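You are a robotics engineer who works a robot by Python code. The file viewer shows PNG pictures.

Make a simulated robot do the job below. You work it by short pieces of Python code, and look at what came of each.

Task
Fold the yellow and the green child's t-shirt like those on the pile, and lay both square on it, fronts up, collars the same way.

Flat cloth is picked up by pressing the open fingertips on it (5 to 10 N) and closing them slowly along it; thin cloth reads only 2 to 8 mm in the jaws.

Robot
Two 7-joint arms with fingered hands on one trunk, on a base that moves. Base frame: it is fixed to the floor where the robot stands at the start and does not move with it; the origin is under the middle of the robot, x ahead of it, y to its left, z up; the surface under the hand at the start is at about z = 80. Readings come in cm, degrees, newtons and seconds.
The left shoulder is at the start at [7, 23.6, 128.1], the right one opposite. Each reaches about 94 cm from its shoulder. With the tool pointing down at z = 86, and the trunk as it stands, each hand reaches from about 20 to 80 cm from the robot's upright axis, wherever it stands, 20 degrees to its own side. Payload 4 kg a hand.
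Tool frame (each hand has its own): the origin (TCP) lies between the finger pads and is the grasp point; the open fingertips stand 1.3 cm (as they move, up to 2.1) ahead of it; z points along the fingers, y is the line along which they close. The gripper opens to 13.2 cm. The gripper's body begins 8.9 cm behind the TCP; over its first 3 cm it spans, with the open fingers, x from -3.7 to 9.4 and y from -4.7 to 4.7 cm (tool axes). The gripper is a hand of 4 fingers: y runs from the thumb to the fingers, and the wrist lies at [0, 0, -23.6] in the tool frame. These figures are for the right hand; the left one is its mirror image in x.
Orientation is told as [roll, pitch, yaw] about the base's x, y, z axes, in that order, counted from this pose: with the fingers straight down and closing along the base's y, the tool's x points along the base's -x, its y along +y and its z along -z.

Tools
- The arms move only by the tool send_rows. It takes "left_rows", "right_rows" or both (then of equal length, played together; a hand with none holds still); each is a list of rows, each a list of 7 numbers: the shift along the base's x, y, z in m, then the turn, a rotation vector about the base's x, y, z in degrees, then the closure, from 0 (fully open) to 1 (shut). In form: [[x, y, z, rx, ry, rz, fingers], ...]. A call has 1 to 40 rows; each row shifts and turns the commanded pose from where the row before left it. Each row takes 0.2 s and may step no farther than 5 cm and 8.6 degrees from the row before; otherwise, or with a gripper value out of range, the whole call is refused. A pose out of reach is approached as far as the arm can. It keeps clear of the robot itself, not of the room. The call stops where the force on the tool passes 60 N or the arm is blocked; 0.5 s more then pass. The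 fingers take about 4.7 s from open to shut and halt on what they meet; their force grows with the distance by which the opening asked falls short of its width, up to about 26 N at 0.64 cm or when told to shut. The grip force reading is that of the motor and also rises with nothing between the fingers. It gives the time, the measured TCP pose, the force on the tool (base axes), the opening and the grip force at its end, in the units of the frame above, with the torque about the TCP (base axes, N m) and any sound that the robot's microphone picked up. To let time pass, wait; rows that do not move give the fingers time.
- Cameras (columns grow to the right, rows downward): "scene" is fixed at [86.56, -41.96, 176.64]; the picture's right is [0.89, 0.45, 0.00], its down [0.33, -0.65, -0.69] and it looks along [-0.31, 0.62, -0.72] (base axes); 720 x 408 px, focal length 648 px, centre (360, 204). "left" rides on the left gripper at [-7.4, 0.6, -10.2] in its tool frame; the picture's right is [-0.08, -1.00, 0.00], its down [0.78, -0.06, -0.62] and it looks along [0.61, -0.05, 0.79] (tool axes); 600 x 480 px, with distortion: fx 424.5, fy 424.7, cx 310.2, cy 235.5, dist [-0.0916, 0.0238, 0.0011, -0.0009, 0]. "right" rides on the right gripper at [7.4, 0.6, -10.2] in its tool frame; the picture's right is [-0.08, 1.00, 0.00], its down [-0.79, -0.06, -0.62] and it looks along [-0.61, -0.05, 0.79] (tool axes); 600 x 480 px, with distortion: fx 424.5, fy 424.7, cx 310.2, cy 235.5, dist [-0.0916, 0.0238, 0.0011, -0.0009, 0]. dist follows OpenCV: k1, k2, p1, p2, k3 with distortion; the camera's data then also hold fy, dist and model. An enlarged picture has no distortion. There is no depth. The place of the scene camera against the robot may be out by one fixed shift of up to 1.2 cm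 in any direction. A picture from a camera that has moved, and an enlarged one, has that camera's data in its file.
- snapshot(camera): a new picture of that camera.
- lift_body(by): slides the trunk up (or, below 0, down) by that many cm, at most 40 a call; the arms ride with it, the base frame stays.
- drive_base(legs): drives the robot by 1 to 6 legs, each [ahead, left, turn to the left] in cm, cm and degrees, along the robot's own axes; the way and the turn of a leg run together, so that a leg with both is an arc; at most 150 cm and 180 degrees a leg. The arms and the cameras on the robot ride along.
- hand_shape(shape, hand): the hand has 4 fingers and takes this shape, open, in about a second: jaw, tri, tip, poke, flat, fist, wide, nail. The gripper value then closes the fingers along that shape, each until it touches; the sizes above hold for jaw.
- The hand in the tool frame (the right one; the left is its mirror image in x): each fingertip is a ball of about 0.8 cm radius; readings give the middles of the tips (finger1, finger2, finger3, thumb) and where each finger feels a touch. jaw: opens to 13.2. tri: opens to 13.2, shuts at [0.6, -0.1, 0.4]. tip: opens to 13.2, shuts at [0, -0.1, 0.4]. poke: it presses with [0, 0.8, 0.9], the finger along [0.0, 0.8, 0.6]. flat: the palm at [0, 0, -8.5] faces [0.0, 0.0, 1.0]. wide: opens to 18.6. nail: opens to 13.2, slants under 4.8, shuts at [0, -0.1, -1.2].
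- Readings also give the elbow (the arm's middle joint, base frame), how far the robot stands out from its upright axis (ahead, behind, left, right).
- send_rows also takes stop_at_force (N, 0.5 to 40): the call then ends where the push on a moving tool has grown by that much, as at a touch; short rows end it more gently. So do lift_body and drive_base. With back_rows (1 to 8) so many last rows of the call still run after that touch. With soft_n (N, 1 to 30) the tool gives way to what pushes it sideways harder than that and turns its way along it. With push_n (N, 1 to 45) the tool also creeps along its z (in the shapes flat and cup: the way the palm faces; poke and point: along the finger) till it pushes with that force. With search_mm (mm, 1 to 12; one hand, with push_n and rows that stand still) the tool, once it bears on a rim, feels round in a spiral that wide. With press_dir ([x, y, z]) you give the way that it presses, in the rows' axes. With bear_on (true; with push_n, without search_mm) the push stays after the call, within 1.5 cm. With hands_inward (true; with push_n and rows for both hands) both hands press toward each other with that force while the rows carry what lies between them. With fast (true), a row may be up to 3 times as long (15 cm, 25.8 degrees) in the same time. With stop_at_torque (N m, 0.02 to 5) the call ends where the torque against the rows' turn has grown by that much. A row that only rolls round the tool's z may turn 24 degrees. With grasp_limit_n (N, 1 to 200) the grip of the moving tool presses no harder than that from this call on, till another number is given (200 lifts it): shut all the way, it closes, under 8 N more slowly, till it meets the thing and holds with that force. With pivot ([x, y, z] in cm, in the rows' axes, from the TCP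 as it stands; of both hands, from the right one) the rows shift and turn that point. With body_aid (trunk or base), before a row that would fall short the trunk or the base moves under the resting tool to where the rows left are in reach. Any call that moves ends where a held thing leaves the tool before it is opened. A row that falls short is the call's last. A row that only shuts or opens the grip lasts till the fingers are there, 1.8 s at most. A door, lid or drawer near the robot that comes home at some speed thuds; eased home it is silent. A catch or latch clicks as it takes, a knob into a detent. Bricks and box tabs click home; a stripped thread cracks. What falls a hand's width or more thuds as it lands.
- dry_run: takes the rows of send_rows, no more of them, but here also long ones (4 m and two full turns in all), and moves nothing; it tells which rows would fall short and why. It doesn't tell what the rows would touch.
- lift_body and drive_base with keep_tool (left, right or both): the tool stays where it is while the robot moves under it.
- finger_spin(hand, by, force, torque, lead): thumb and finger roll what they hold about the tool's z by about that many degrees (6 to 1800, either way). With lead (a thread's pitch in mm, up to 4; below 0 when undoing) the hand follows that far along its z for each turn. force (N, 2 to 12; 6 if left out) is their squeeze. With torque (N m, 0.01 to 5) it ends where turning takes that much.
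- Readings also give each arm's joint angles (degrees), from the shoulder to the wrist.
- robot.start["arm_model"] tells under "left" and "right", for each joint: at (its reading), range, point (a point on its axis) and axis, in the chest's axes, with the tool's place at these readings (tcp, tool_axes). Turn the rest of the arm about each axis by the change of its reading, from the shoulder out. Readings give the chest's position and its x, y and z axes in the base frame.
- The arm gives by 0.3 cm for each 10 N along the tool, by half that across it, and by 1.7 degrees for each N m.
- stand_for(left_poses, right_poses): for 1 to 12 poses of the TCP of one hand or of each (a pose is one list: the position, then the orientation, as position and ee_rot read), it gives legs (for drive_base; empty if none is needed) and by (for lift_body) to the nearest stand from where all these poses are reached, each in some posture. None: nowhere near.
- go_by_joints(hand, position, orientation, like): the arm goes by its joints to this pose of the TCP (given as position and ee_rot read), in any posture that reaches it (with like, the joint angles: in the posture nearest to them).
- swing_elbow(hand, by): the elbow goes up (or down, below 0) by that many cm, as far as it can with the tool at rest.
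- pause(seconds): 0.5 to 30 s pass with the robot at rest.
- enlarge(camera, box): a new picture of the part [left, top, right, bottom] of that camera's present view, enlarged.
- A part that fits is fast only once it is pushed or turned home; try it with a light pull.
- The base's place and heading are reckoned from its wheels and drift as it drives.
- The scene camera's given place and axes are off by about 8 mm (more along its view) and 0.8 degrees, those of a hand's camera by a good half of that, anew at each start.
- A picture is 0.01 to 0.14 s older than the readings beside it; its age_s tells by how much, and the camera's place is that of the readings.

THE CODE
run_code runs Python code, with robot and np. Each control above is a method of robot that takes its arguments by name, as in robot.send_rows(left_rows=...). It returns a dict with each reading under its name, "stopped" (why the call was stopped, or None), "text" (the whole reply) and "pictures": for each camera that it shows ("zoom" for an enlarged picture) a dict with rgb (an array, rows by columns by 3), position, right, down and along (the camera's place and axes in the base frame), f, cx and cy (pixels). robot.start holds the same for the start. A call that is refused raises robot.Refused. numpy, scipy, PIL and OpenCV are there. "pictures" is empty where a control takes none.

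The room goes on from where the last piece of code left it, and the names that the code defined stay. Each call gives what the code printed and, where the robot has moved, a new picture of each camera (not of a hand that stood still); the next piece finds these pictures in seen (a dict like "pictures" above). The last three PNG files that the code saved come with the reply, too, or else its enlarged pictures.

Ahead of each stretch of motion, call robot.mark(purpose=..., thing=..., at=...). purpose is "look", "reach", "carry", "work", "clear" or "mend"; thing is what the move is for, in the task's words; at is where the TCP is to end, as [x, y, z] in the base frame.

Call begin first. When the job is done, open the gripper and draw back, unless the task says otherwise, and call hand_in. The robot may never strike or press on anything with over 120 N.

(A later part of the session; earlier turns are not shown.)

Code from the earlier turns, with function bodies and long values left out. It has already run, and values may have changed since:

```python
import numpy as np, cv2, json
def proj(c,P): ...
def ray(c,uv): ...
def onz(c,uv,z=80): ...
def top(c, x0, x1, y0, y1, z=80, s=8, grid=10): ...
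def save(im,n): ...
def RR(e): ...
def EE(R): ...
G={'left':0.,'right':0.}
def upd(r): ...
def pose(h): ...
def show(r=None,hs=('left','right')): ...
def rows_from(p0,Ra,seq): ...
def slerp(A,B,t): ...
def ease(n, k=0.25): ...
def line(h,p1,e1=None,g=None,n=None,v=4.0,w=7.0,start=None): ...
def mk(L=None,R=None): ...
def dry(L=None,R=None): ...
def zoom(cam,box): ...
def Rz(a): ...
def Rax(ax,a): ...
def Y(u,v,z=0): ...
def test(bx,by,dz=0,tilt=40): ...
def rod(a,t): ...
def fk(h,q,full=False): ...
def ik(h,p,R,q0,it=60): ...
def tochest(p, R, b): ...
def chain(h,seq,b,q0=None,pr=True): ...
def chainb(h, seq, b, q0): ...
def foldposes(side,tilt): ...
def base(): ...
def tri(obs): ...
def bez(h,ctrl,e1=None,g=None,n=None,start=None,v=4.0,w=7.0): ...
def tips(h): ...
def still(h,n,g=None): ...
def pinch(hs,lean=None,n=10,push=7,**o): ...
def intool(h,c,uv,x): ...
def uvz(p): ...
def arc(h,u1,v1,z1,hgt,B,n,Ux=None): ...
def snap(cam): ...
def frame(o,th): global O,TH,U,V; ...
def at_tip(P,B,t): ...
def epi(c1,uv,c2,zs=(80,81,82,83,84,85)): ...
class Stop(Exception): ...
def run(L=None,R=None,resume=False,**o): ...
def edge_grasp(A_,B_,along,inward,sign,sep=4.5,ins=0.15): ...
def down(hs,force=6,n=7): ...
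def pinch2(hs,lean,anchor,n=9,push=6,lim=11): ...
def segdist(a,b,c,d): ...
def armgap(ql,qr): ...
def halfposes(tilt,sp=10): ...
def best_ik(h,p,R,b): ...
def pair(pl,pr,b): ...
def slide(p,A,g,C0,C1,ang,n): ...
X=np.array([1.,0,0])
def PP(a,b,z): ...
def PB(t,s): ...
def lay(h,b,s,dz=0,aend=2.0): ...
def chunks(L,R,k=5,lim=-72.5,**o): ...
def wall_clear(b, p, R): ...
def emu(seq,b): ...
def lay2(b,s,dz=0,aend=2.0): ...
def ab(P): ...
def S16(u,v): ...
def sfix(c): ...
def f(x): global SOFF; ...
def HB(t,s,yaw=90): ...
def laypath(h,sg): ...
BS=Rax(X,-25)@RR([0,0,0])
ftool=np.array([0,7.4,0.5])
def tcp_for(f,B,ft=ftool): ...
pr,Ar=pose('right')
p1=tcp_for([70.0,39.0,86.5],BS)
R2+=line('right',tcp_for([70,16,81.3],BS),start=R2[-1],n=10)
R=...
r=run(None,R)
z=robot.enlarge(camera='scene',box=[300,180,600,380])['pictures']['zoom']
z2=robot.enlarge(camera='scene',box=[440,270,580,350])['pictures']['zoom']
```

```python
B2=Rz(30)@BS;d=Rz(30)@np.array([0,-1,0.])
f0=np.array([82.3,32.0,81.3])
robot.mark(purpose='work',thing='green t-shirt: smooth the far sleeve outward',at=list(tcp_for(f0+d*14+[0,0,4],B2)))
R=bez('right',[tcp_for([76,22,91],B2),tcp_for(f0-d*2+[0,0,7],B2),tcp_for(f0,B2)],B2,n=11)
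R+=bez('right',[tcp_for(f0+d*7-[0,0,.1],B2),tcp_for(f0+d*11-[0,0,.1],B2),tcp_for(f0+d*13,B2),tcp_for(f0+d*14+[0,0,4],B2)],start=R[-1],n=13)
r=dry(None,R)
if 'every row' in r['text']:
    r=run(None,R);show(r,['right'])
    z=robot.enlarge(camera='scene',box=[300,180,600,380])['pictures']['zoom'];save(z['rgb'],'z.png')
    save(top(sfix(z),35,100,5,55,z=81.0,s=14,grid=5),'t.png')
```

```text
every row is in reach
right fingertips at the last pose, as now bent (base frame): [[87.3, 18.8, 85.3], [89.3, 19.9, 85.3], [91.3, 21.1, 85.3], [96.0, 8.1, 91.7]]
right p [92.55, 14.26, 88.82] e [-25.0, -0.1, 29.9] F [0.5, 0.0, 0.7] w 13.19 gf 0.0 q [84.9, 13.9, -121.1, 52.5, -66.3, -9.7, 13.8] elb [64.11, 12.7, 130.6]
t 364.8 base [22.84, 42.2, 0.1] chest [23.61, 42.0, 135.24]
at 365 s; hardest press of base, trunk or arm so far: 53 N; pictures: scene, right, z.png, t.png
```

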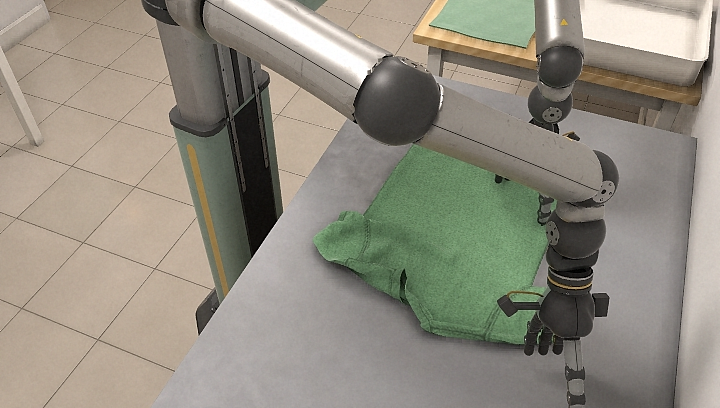

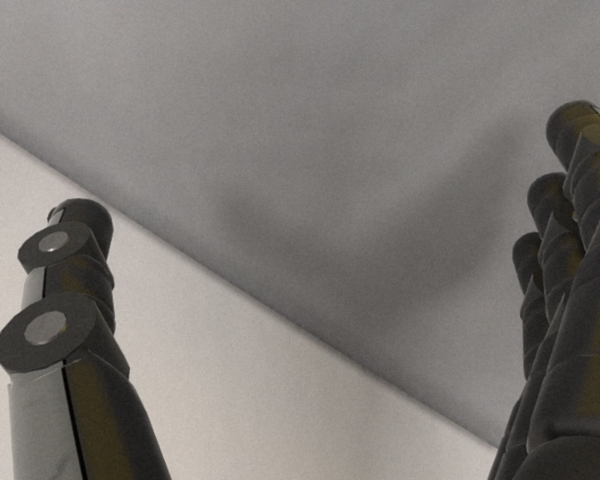

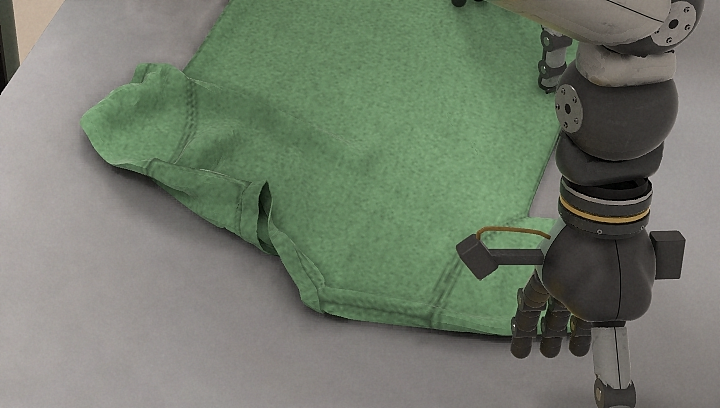

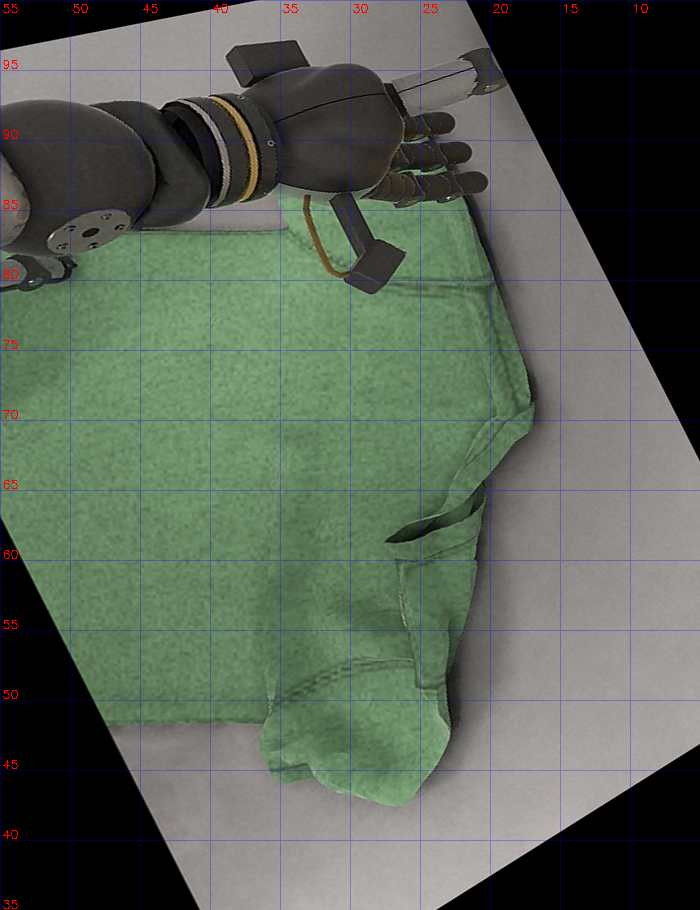

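```python
B3=Rz(-10)@BS;d=Rz(-10)@np.array([0,-1,0.])
f0=np.array([60.0,31.0,81.35])
robot.mark(purpose='work',thing='green t-shirt: smooth the near shoulder outward',at=list(tcp_for(f0+d*17+[0,0,4],B3)))
R=bez('right',[tcp_for([76,28,91],B3),tcp_for(f0-d*2+[1,0,9],B3),tcp_for(f0,B3)],B3,n=13)
R+=bez('right',[tcp_for(f0+d*8-[0,0,.15],B3),tcp_for(f0+d*14-[0,0,.15],B3),tcp_for(f0+d*16,B3),tcp_for(f0+d*17+[0,0,4],B3)],start=R[-1],n=14)
r=dry(None,R)
if 'every row' in r['text']:
    r=run(None,R);show(r,['right'])
    z=robot.enlarge(camera='scene',box=[280,180,600,380])['pictures']['zoom'];save(z['rgb'],'z.png')
    save(top(sfix(z),30,100,5,55,z=81.0,s=14,grid=5),'t.png')
```

```text
every row is in reach
right fingertips at the last pose, as now bent (base frame): [[54.8, 14.7, 85.4], [57.0, 14.3, 85.4], [59.3, 13.9, 85.4], [54.7, 1.0, 91.8]]
right p [55.9, 7.88, 88.96] e [-24.9, 0.1, -10.0] F [0.4, 0.3, 0.4] w 13.19 gf 0.1 q [96.9, 35.5, -140.2, 124.7, -73.1, -17.9, 97.5] elb [59.6, -0.02, 136.3]
t 370.7 base [22.84, 42.2, 0.1] chest [23.5, 41.95, 135.2]
at 371 s; hardest press of base, trunk or arm so far: 53 N; pictures: scene, right, z.png, t.png
```

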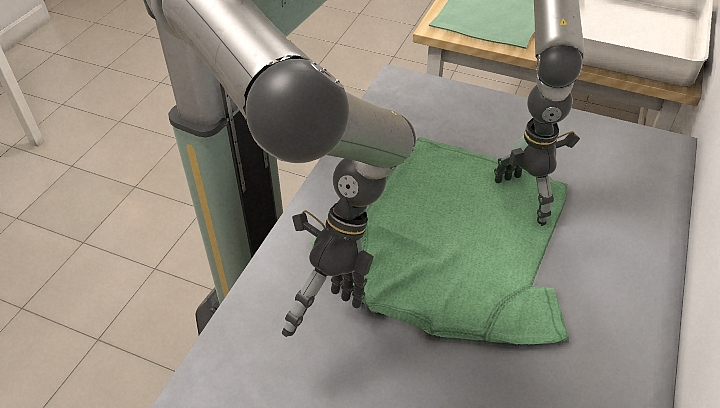

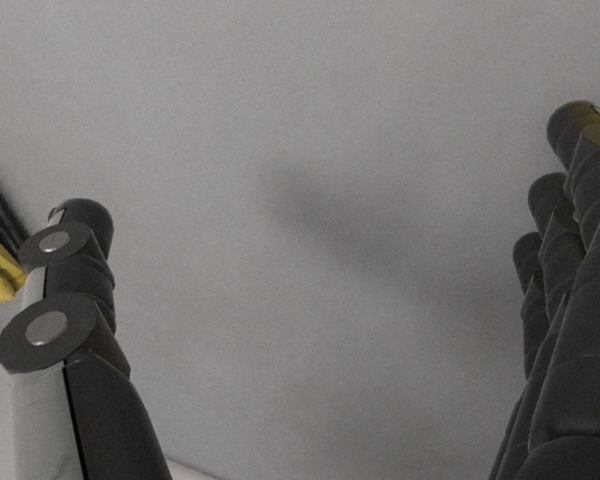

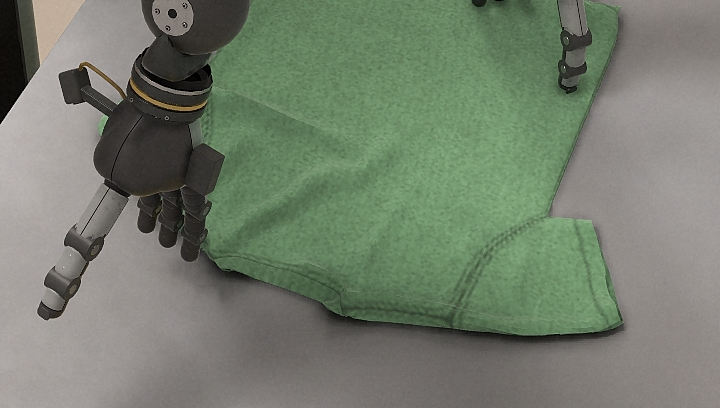

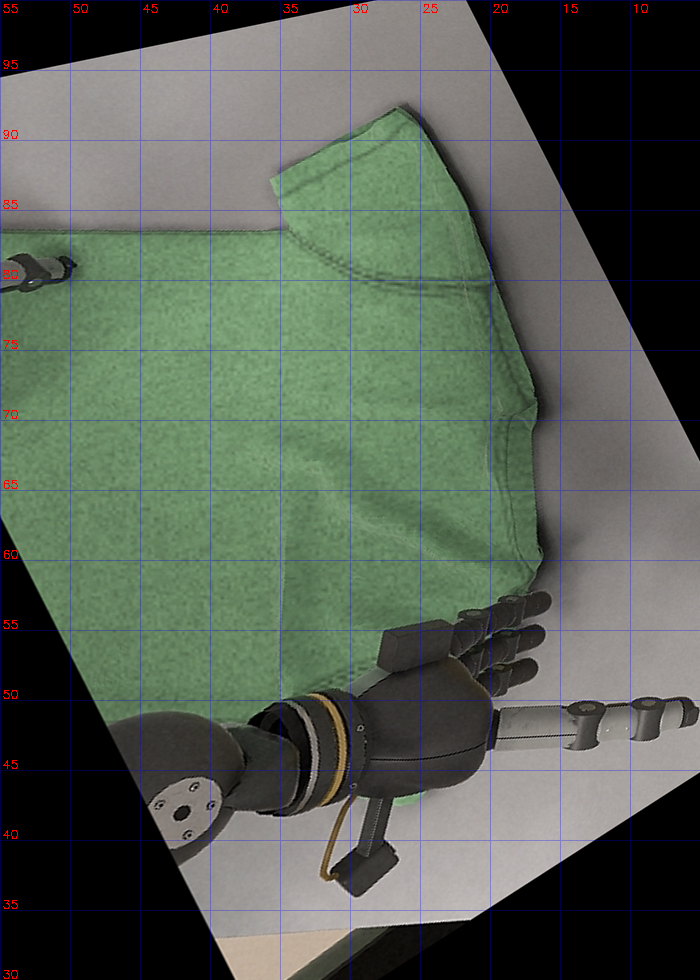

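```python
print(pose('left')[0],pose('right')[0],base(),G)
cs=snap('scene');cl=snap('left');cr=snap('right')
save(cs['rgb'],'s.png');save(cl['rgb'],'l.png')
```

```text
[75.11 55.87 81.32] [55.9   7.88 88.96] (22.84, 42.2, 0.1, 135.2) {'left': 0.14, 'right': 0.0}
at 371 s; hardest press of base, trunk or arm so far: 53 N; pictures: s.png, l.png
```

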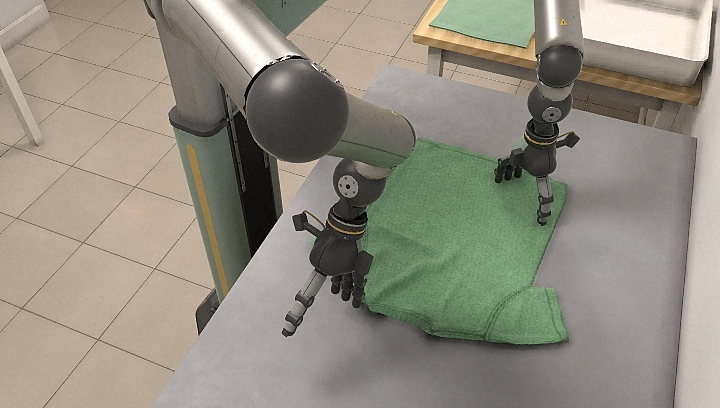

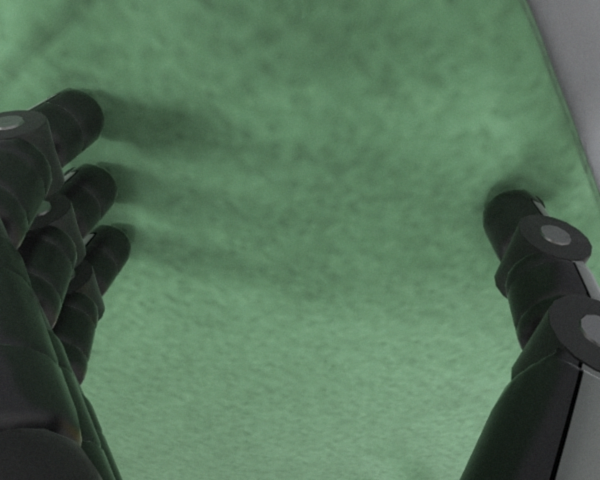

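```python
frame([65.6,0],0)
for bx in(22.84,19,16,13):
    b=(bx,42.2,0.1,135.2)
    g=pair((np.array([50.3,61.5,81.5]),RR([0,0,90])),(np.array([42.3,27.5,81.5]),RR([0,0,62])),b)[:3]
    g2=pair((np.array([50.3,61.5,88]),RR([0,0,90])),(np.array([42.3,27.5,92]),RR([0,0,62])),b)[:3]
    print(bx,g,g2,[ (t,pair((np.array([60.6,61.5,83]),HB(-t,0,90)),(np.array([68.3,27.5,83.7]),HB(-t,0,118)),b)[:2]) for t in(35,45,55)])
print(HB(-45,0,90)[:,2])
```

```text
22.84 (18, 13, 34) (8, -1, -1) [(35, (12, 10)), (45, (9, -1)), (55, (-1, -1))]
19 (19, 15, 34) (14, -1, -1) [(35, (11, -1)), (45, (1, -1)), (55, (-1, -1))]
16 (20, 16, 35) (16, 3, 35) [(35, (9, -1)), (45, (-1, -1)), (55, (-1, -1))]
13 (20, 17, 35) (17, 7, 35) [(35, (6, -1)), (45, (-1, -1)), (55, (-1, -1))]
[-0.71  0.   -0.71]
at 371 s; hardest press of base, trunk or arm so far: 53 N; pictures: none, as the robot has not moved
```

```python
R=bez('right',[[49,14,92],[44.5,25.5,89.5]],HB(-18,0,66),g=0.55,n=13)
r=dry(None,R)
if 'every row' in r['text']:
    robot.mark(purpose='reach',thing='green t-shirt, near cuff',at=[43,27,81.6])
    r=run(None,R);show(r,['right'])
    cr=snap('right');z=robot.enlarge(camera='scene',box=[270,170,430,300])['pictures']['zoom'];save(z['rgb'],'z.png')
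    save(top(cr,30,65,15,50,z=81.5,s=18,grid=5),'t.png')
```

```text
every row is in reach
right fingertips at the last pose, as now bent (base frame): [[37.0, 26.4, 91.4], [37.9, 28.5, 91.1], [38.8, 30.6, 90.8], [51.0, 22.4, 87.0]]
right p [44.52, 25.53, 89.51] e [16.5, 6.9, 67.2] F [-0.3, 0.2, 0.0] w 6.19 gf 0.1 q [85.8, 35.3, -124.2, 134.8, -63.1, -9.9, 27.6] elb [59.68, 0.49, 131.21]
t 373.8 base [22.84, 42.2, 0.1] chest [23.48, 41.96, 135.1]
at 374 s; hardest press of base, trunk or arm so far: 53 N; pictures: scene, right, z.png, t.png
```

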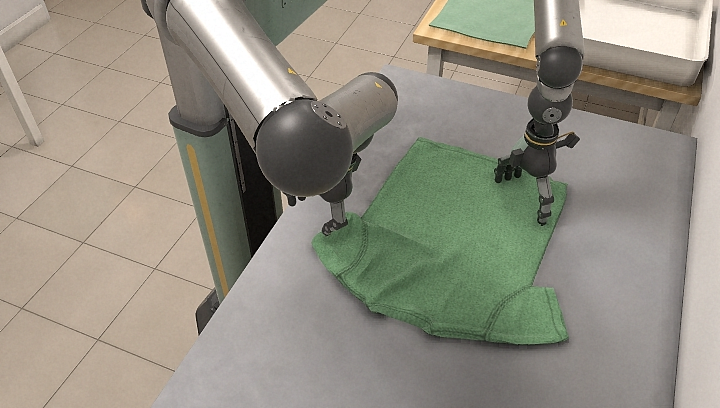

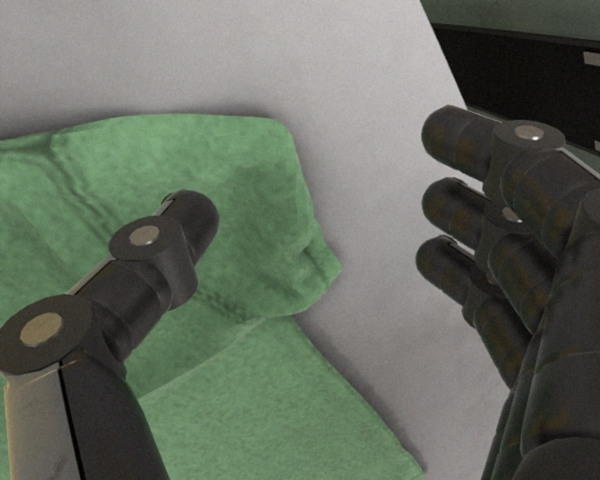

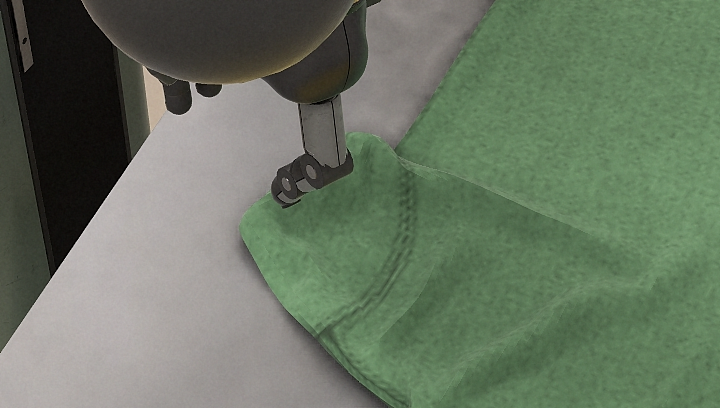

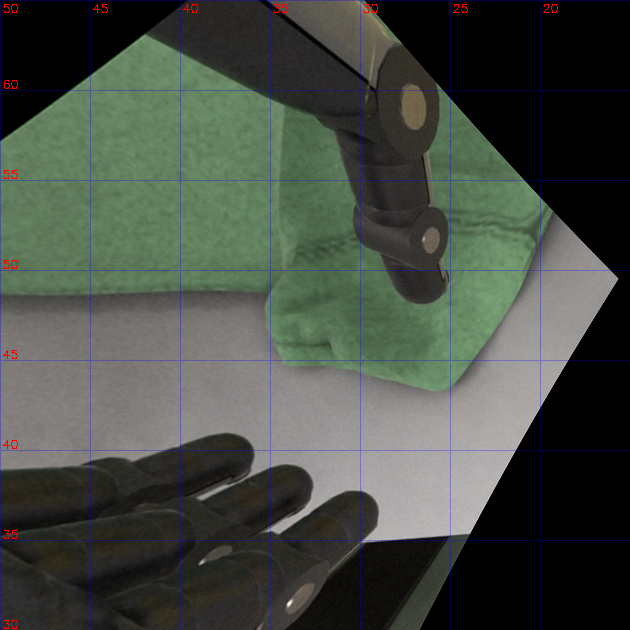

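```python
R=bez('right',[[45.0,26.9,86],[45.4,26.9,82.3]],RR([2.5,0,74]),g=0.74,n=8)
r=dry(None,R)
if 'every row' in r['text']:
    run(None,R);down(['right']);print(tips('right'))
    cr=snap('right');z=robot.enlarge(camera='scene',box=[270,170,430,300])['pictures']['zoom'];save(z['rgb'],'z.png')
```

```text
every row is in reach
right fingertips at the last pose, as now bent (base frame): [[41.1, 25.8, 82.0], [41.5, 28.0, 82.0], [42.2, 30.2, 82.0], [49.2, 25.8, 81.7]]
right z 81.47 F [0.4, 0.0, 2.0] cop y -2.66 cop x 0.26
[[42.53 25.31 81.06]
 [43.09 27.56 81.16]
 [43.79 29.71 81.01]
 [47.56 26.25 81.15]]
at 378 s; hardest press of base, trunk or arm so far: 53 N; pictures: scene, right, z.png
```

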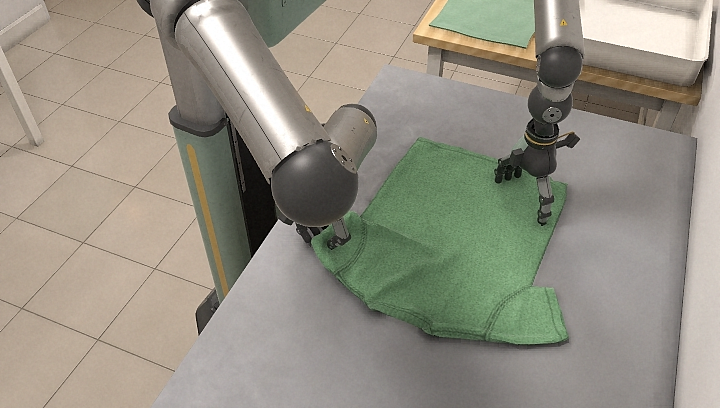

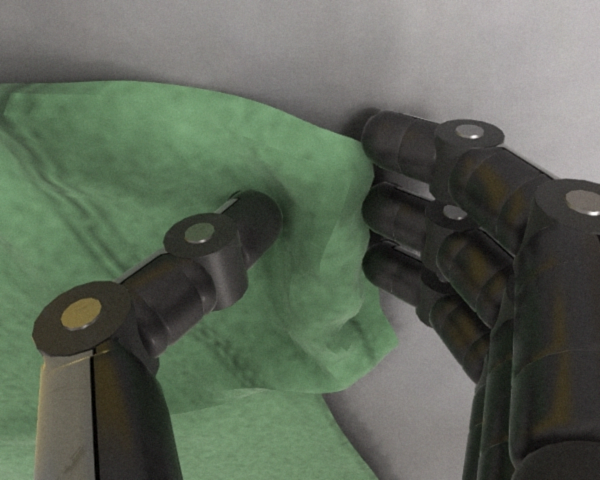

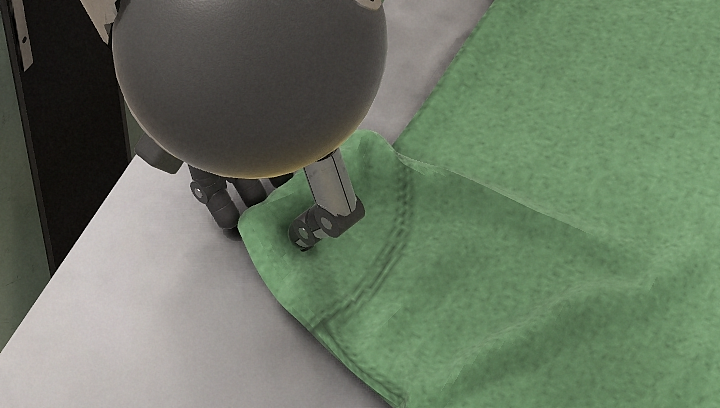

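```python
pinch2(['right'],{'right':1.8},{'right':-0.5},lim=12)
z=robot.enlarge(camera='scene',box=[270,170,430,300])['pictures']['zoom'];save(z['rgb'],'z.png')
```

```text
right [45.82, 26.71, 81.22] w 0.78 gf 11.5 [[2.34, 0.6, 0.27], [0.03, 1.25, 0.52], [-2.34, 0.84, 0.34], [0.06, -0.72, 0.13]] [0.0, 0.9, 6.4]
at 382 s; hardest press of base, trunk or arm so far: 53 N; pictures: scene, right, z.png
```

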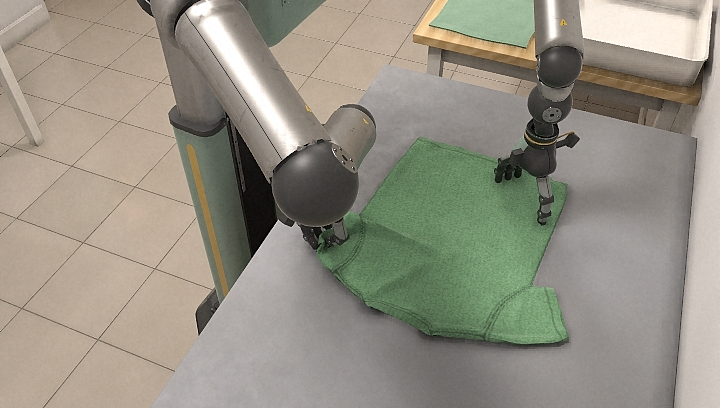

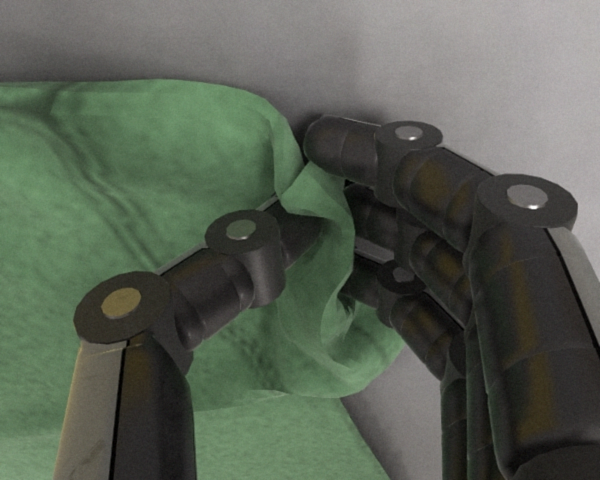

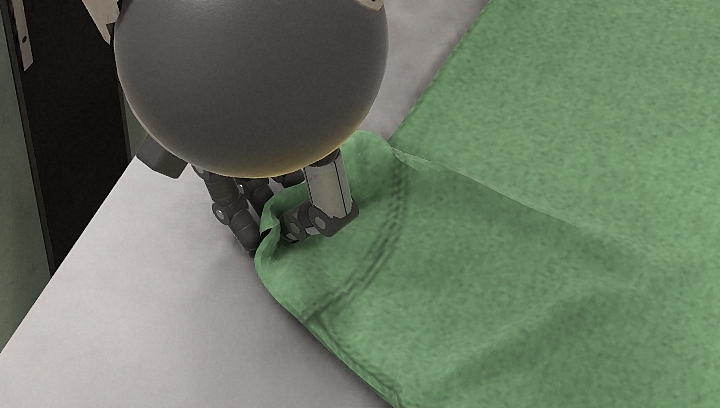

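```python
pl,Al=pose('left');pr,Ar=pose('right')
R=bez('right',[pr+[-0.5,-0.1,1.8],pr+[-2.2,-0.6,2.0]],RR([4,0,70]),n=5)
L=[(pl,Al,G['left'])]*4+bez('left',[pl+[0,0,9],[56,61.5,90],[51.3,61.5,86.8]],HB(-6,0,90),g=0.6,n=13)
r=dry(L,R)
if 'every row' in r['text']:
    robot.mark(purpose='reach',thing='green t-shirt, near hem corner',at=[51.1,61.5,81.5])
    r=run(L,R,resume=True);show(r)
    cl=snap('left');z=robot.enlarge(camera='scene',box=[270,110,600,360])['pictures']['zoom'];save(z['rgb'],'z.png')
    im=top(cl,38,68,42,72,z=80.5,s=22,grid=5)
    for t in tips('left'): cv2.circle(im,(int((72-t[1])*22),int((68-t[0])*22)),5,(255,255,0),-1)
    save(im,'t.png')
```

```text
every row is in reach
left fingertips at the last pose, as now bent (base frame): [[44.8, 63.8, 86.9], [44.8, 61.5, 86.9], [44.8, 59.2, 86.9], [57.9, 61.6, 85.8]]
right fingertips at the last pose, as now bent (base frame): [[42.4, 24.1, 82.7], [42.4, 26.6, 82.6], [43.8, 28.5, 82.6], [44.3, 25.9, 82.8]]
STOPPED stopped in row 7 (left hand): the held thing left the tool; the commanded pose is now the measured one
left p [51.38, 61.58, 86.77] e [5.9, -0.1, 90.0] F [-0.3, 0.0, -0.2] w 5.24 gf 0.1 q [83.6, 41.9, -123.7, 130.3, -63.1, -21.7, -6.7] elb [57.29, 86.8, 130.4]
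right p [43.62, 26.13, 83.23] e [4.0, 0.2, 70.2] F [0.5, -0.1, 0.3] w 0.58 gf 11.6 q [71.3, 34.1, -125.6, 133.7, -62.3, -38.8, 23.2] elb [58.09, 1.11, 123.8]
t 387.4 base [22.84, 42.2, 0.1] chest [23.43, 42.05, 135.19]
at 387 s; hardest press of base, trunk or arm so far: 53 N; pictures: scene, right, left, z.png, t.png
```

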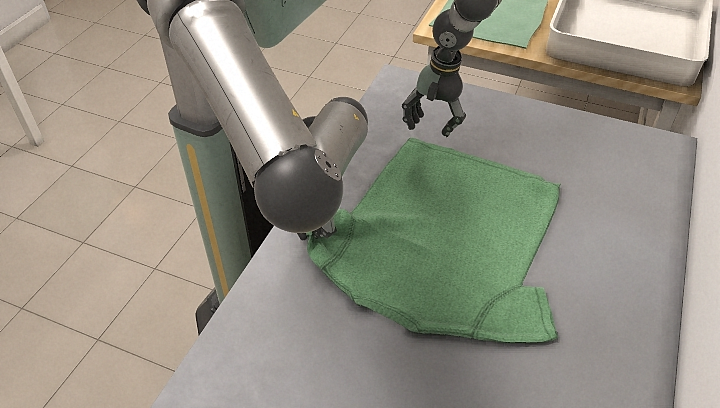

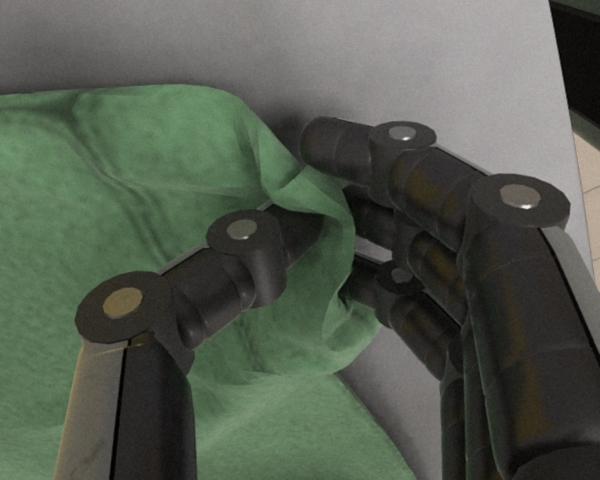

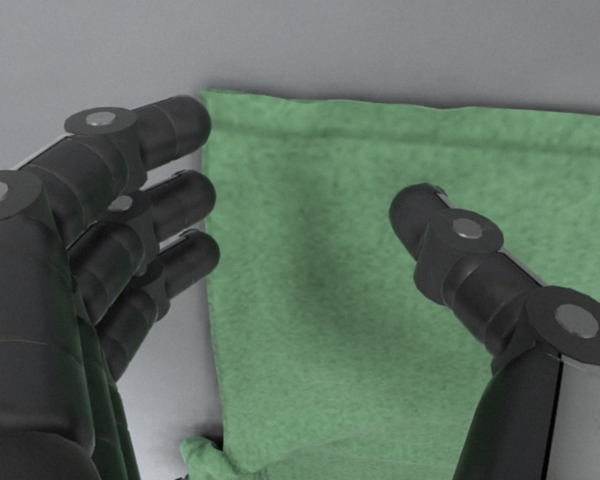

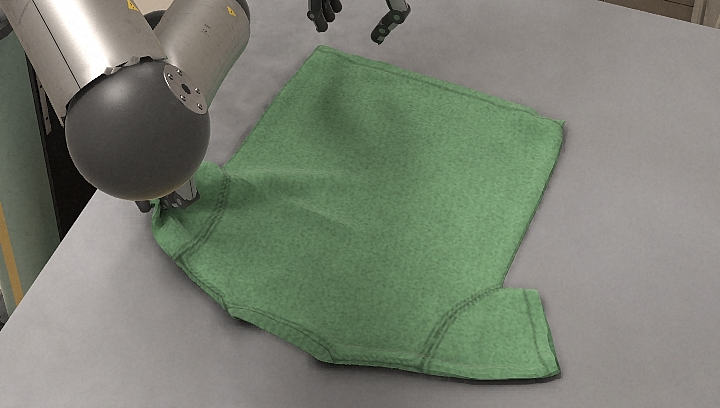

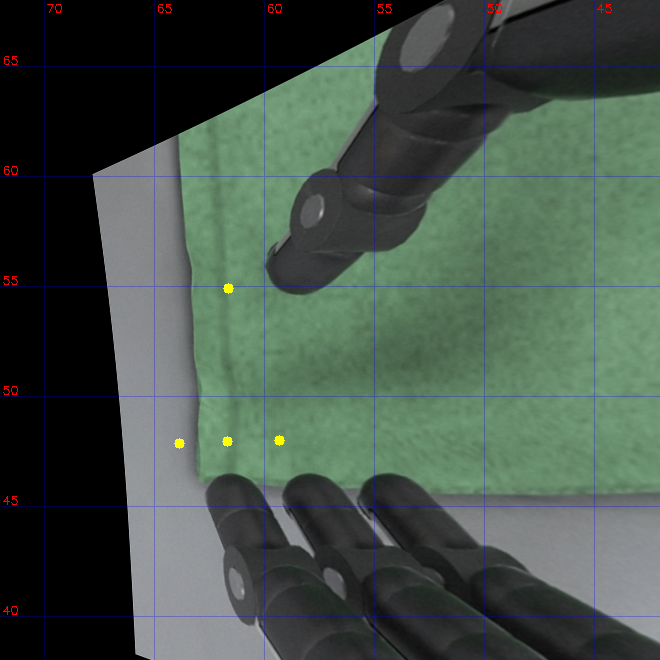

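```python
zf=sfix(z)
save(top(zf,35,100,10,72,z=80.5,s=14,grid=5),'t.png')
for nm,uv in dict(near_hem=(319,46),far_hem=(564,122),far_pit=(502,288),near_pit=(226,165),collar_far=(330,363),collar_near=(231,315),far_cuff_o=(560,376),far_cuff_i=(538,290),far_sh=(424,371),near_sh=(177,261)).items(): print(nm,onz(zf,uv,80.5).round(1))
print('left cam',onz(cl,(203,89),80.5),onz(cl,(205,200),80.5),onz(cl,(224,440),80.5))
```

```text
near_hem [[47.1 62.6 80.5]]
far_hem [[81.3 63.1 80.5]]
far_pit [[82.1 33.9 80.5]]
near_pit [[45.9 36.6 80.5]]
collar_far [[68.8 16.2 80.5]]
collar_near [[56.7 16.9 80.5]]
far_cuff_o [[90.8 25.6 80.5]]
far_cuff_i [[85.7 35.4 80.5]]
far_sh [[78.  19.8 80.5]]
near_sh [[47.8 20.8 80.5]]
left cam [[46.26 63.   80.5 ]] [[45.97 57.6  80.5 ]] [[45.59 33.45 80.5 ]]
at 387 s; hardest press of base, trunk or arm so far: 53 N; pictures: t.png
```

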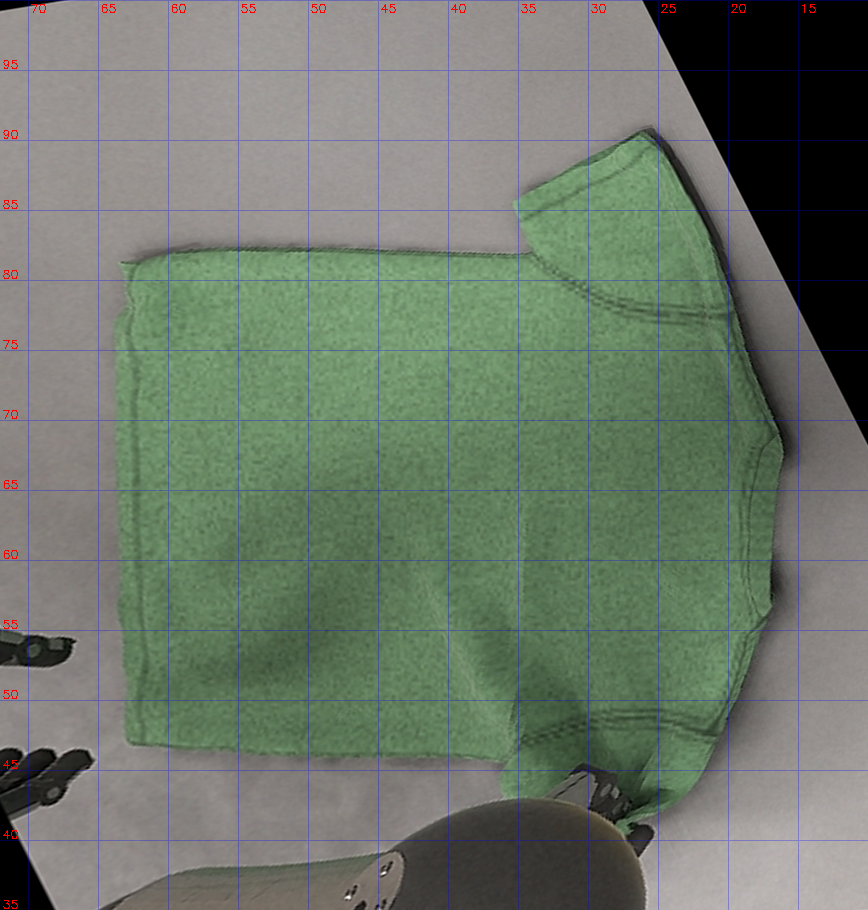

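```python
frame([62.65,0],-1.5)
L=bez('left',[[49.0,60.3,85],[48.75,60.2,82.0]],RR([1,0,88]),g=0.74,n=7)
r=dry(L)
if 'every row' in r['text']:
    run(L);down(['left']);print(tips('left'))
    z=robot.enlarge(camera='scene',box=[360,100,480,190])['pictures']['zoom'];save(z['rgb'],'z.png')
```

```text
every row is in reach
left fingertips at the last pose, as now bent (base frame): [[45.3, 62.6, 81.6], [45.3, 60.3, 81.6], [45.2, 58.0, 81.6], [52.3, 60.0, 81.6]]
left z 81.48 F [-0.2, 1.3, 7.7] cop y -2.19 cop x -0.58
[[46.27 62.52 80.91]
 [46.19 60.27 81.03]
 [46.17 57.96 80.95]
 [51.36 60.01 81.1 ]]
at 391 s; hardest press of base, trunk or arm so far: 53 N; pictures: scene, left, z.png
```

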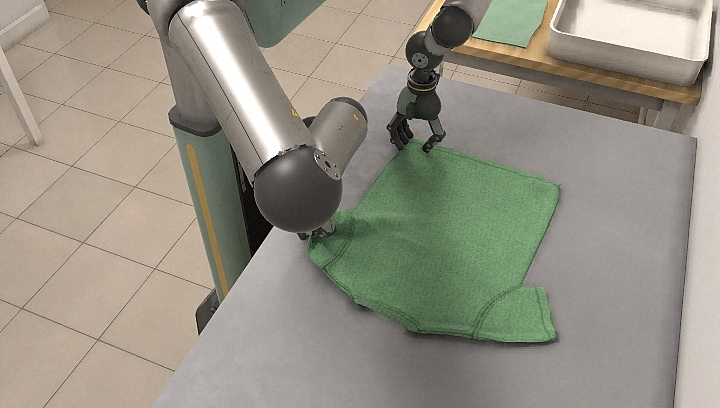

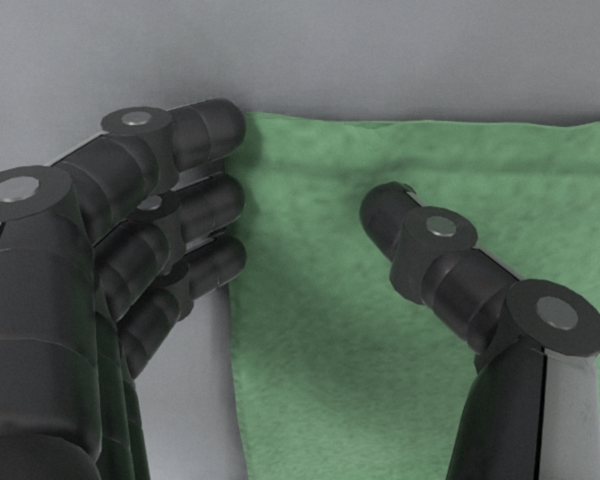

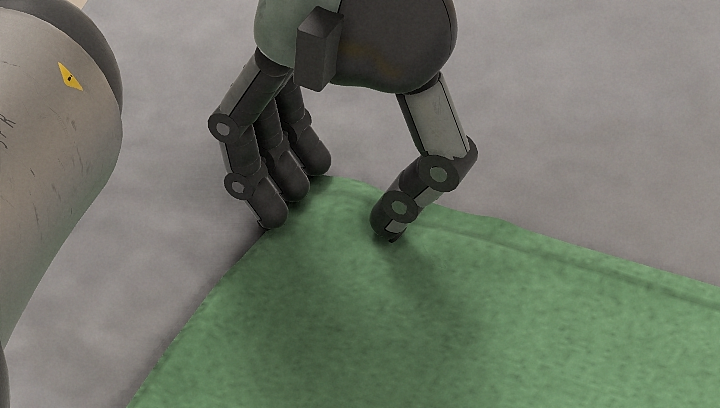

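```python
pinch2(['left'],{'left':1.3},{'left':-1.25},lim=12)
z=robot.enlarge(camera='scene',box=[360,100,480,190])['pictures']['zoom'];save(z['rgb'],'z.png')
print(uvz(pose('left')[0]),uvz(pose('right')[0]))
```

```text
left [49.95, 60.11, 81.34] w 0.68 gf 12.1 [[-2.3, 0.62, 0.27], [0.0, 1.18, 0.35], [2.28, 0.61, 0.23], [0.02, -0.57, 0.02]] [-2.3, 0.6, 8.0]
[-14.27  59.76   1.34] [-19.74  25.59   3.22]
at 394 s; hardest press of base, trunk or arm so far: 53 N; pictures: scene, left, z.png
```

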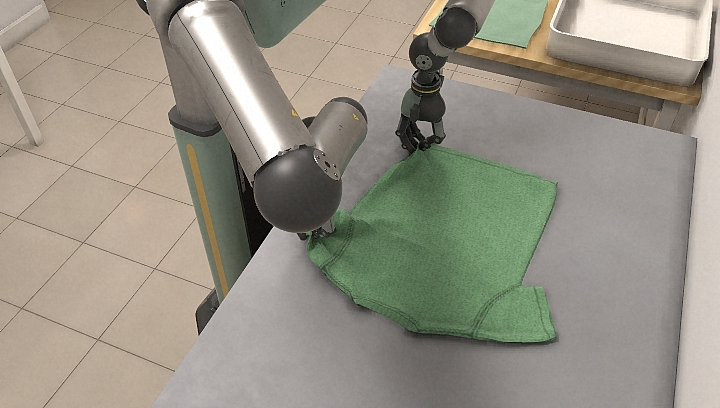

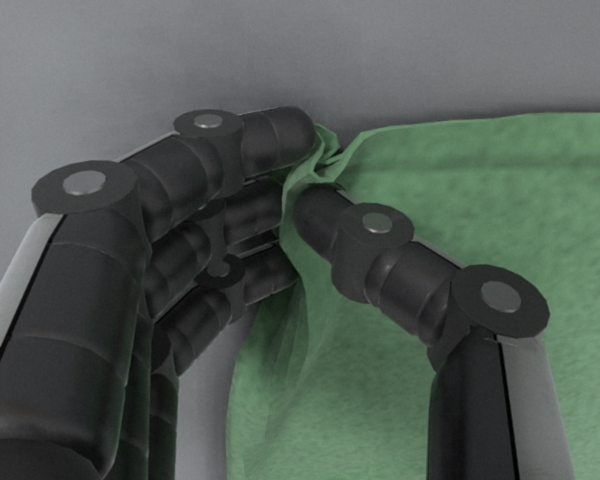

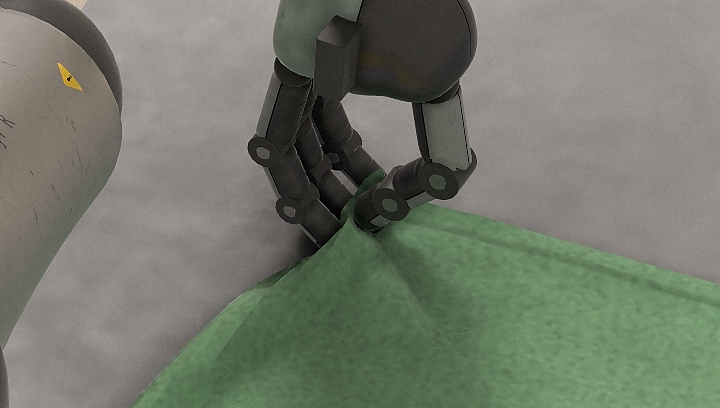

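```python
BL=HB(-40,0,88.5);BR=HB(-35,0,104)
L=arc('left',-5.3,59.8,3.1,4.2,BL,18);R=arc('right',0.2,25.7,3.7,7.0,BR,18)
r=dry(L,R)
if 'every row' in r['text']:
    robot.mark(purpose='work',thing='green t-shirt: fold the near side in',at=list(R[-1][0]))
    r=run(L,R,resume=True);show(r)
    z=robot.enlarge(camera='scene',box=[300,110,600,360])['pictures']['zoom'];save(z['rgb'],'z.png')
    save(top(sfix(z),40,100,10,72,z=81,s=14,grid=5),'t.png')
```

```text
every row is in reach
left fingertips at the last pose, as now bent (base frame): [[58.3, 62.3, 83.0], [57.8, 60.0, 83.3], [58.2, 57.7, 83.0], [59.4, 60.0, 82.5]]
right fingertips at the last pose, as now bent (base frame): [[63.5, 23.4, 83.3], [62.2, 25.4, 84.0], [62.3, 27.8, 84.1], [64.0, 25.9, 83.2]]
left p [58.96, 60.0, 82.84] e [39.7, 1.0, 88.8] F [-0.3, 0.1, 0.0] w 0.0 gf 11.9 q [77.3, 20.2, -122.8, 76.2, -73.9, 29.6, -38.6] elb [62.31, 75.1, 126.2]
right p [63.54, 25.73, 83.73] e [34.1, -7.8, 101.5] F [-0.6, 0.6, 0.0] w 0.41 gf 11.2 q [81.0, 16.3, -125.2, 72.6, -71.2, 31.4, -50.1] elb [63.41, 11.2, 128.1]
t 398.2 base [22.84, 42.2, 0.1] chest [23.62, 42.04, 135.16]
at 398 s; hardest press of base, trunk or arm so far: 53 N; pictures: scene, right, left, z.png, t.png
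```

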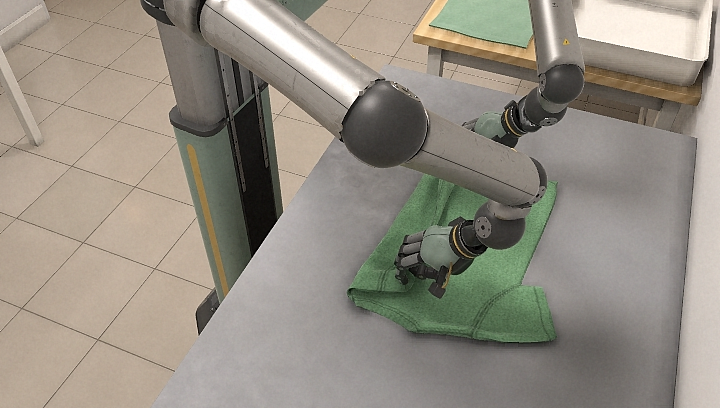

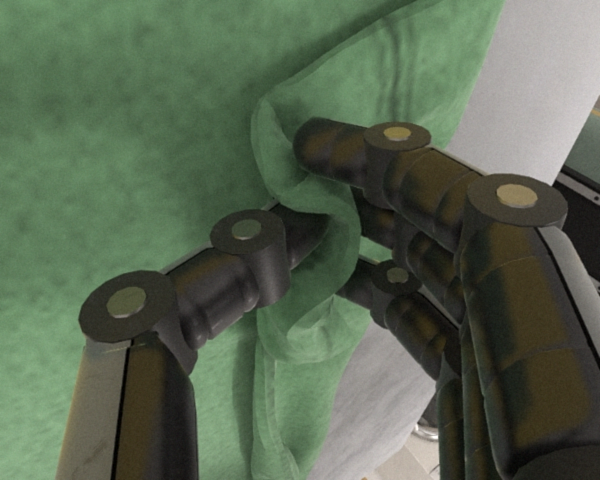

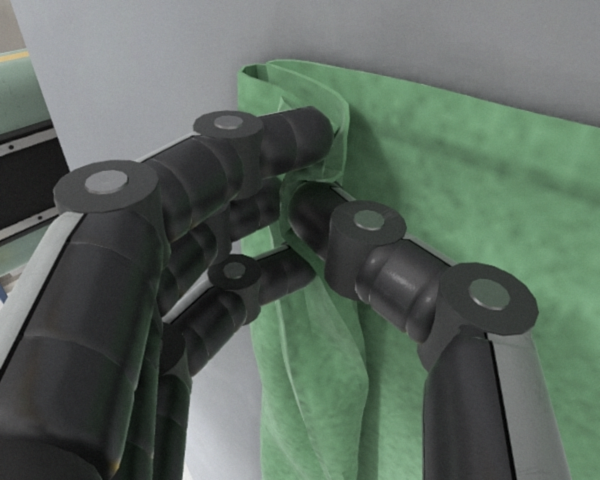

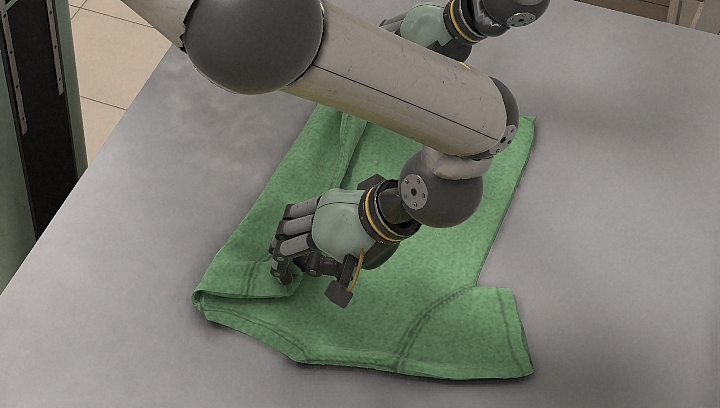

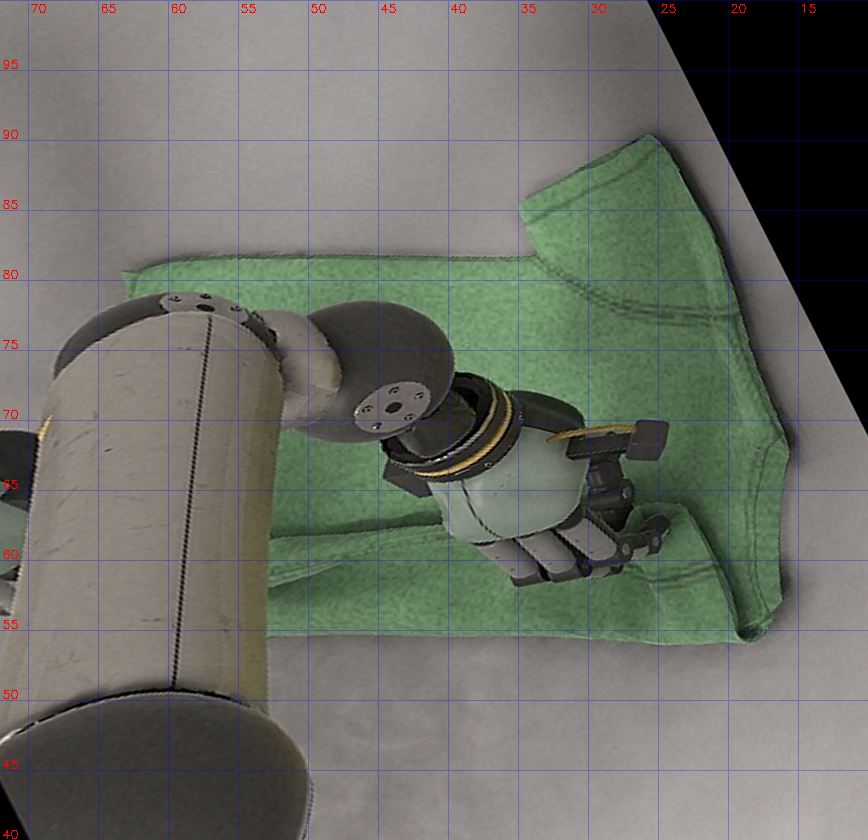

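```python
cl=snap('left');cr=snap('right');zf=sfix(z)
for zz in(81,81.5,82):
    print(zz,'L',[uvz(onz(cl,uv,zz)[0]).round(1)[:2] for uv in[(238,72),(239,200),(262,400),(261,470)]],'R',[uvz(onz(cr,uv,zz)[0]).round(1)[:2] for uv in[(502,5),(460,130),(330,400),(312,470)]],'S',[uvz(onz(zf,uv,zz)[0]).round(1)[:2] for uv in[(193,295),(225,243),(270,180),(318,104)]])
print([uvz(onz(zf,uv,80.5)[0]).round(1)[:2] for uv in[(535,116),(520,183),(478,286),(307,362),(400,372),(534,374)]])
```

```text
81 L [array([-10.3,  62.7]), array([-10.4,  57.3]), array([-9.2, 42.8]), array([-9.4, 31.6])] R [array([-9.4, 19.6]), array([-10.,  25.]), array([-8.2, 46.4]), array([-10. ,  60.9])] S [array([-8.8, 18.1]), array([-9.1, 26.3]), array([-8.9, 37.6]), array([-9.3, 52.6])]
81.5 L [array([-9.7, 62.9]), array([-9.9, 57.8]), array([-8.7, 44.1]), array([-8.8, 33.4])] R [array([-8.6, 19.5]), array([-9.2, 24.7]), array([-7.5, 45. ]), array([-9.2, 58.8])] S [array([-8.6, 17.8]), array([-9. , 25.9]), array([-8.7, 37.1]), array([-9.1, 52.1])]
82 L [array([-9.2, 63.2]), array([-9.3, 58.3]), array([-8.2, 45.3]), array([-8.3, 35.2])] R [array([-7.8, 19.5]), array([-8.3, 24.3]), array([-6.7, 43.7]), array([-8.3, 56.7])] S [array([-8.4, 17.5]), array([-8.8, 25.6]), array([-8.5, 36.7]), array([-9. , 51.6])]
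[array([16.2, 64.4]), array([18. , 52.1]), array([18.5, 34.7]), array([ 5.8, 16.6]), array([14.9, 20.1]), array([27.3, 26.5])]
at 399 s; hardest press of base, trunk or arm so far: 53 N; pictures: none, as the robot has not moved
```

```python
pl,Al=pose('left');pr,Ar=pose('right')
L=line('left',pl+[0.5,0,0.7],None,g=0.76,n=6);R=line('right',pr+[-0.6,0,0.5],None,g=0.76,n=6)
L+=bez('left',[L[-1][0]-Al[:,2]*9,[73,60,91],[78.6,60.3,87.5]],RR([0,0,90]),g=0.62,n=13,start=L[-1])
R+=bez('right',[R[-1][0]-Ar[:,2]*9,[80,26,92],[86.8,26.3,87.5]],RR([0,0,118]),g=0.62,n=13,start=R[-1])
r=dry(L,R+line('right',[87.3,26.4,81.4],start=R[-1],n=2))
if 'every row' in r['text']:
    robot.mark(purpose='clear',thing='green t-shirt, near side',at=list(R[8][0]))
    run(L[:6],R[:6],resume=True)
    robot.mark(purpose='reach',thing='green t-shirt, far cuff and far hem corner',at=[87.3,26.4,81.5])
    r=run(L[6:],R[6:],resume=True);show(r)
    cl=snap('left');cr=snap('right');z=robot.enlarge(camera='scene',box=[300,110,600,360])['pictures']['zoom'];save(z['rgb'],'z.png')
    a=top(cl,66,96,42,72,z=80.5,s=18,grid=5);b=top(cr,70,100,15,45,z=80.5,s=18,grid=5)
    for t in tips('left'): cv2.circle(a,(int((72-t[1])*18),int((96-t[0])*18)),4,(255,255,0),-1)
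    for t in tips('right'): cv2.circle(b,(int((45-t[1])*18),int((100-t[0])*18)),4,(255,255,0),-1)
    save(np.hstack([a,b]),'t.png')
```

```text
every row is in reach
left fingertips at the last pose, as now bent (base frame): [[78.5, 62.6, 87.2], [77.3, 60.3, 86.8], [78.5, 58.0, 87.2], [79.0, 60.3, 87.3]]
right fingertips at the last pose, as now bent (base frame): [[88.2, 24.3, 81.1], [86.1, 25.8, 80.7], [85.8, 28.2, 81.1], [87.8, 26.7, 81.2]]
left p [78.58, 60.33, 87.48] e [0.3, 0.0, 90.0] F [-0.4, 0.0, 0.0] w 4.79 gf 0.1 q [88.4, 27.2, -118.5, 84.3, -60.8, 1.4, -32.2] elb [62.13, 79.0, 132.91]
right p [86.76, 26.27, 87.49] e [0.0, 0.2, 117.7] F [-0.1, -0.3, 0.6] w 4.79 gf 0.0 q [89.2, 12.5, -127.0, 60.4, -56.2, 16.3, -64.5] elb [64.5, 13.4, 132.9]
t 403.6 base [22.84, 42.2, 0.1] chest [23.65, 42.05, 135.24]
at 404 s; hardest press of base, trunk or arm so far: 53 N; pictures: scene, right, left, z.png, t.png
```

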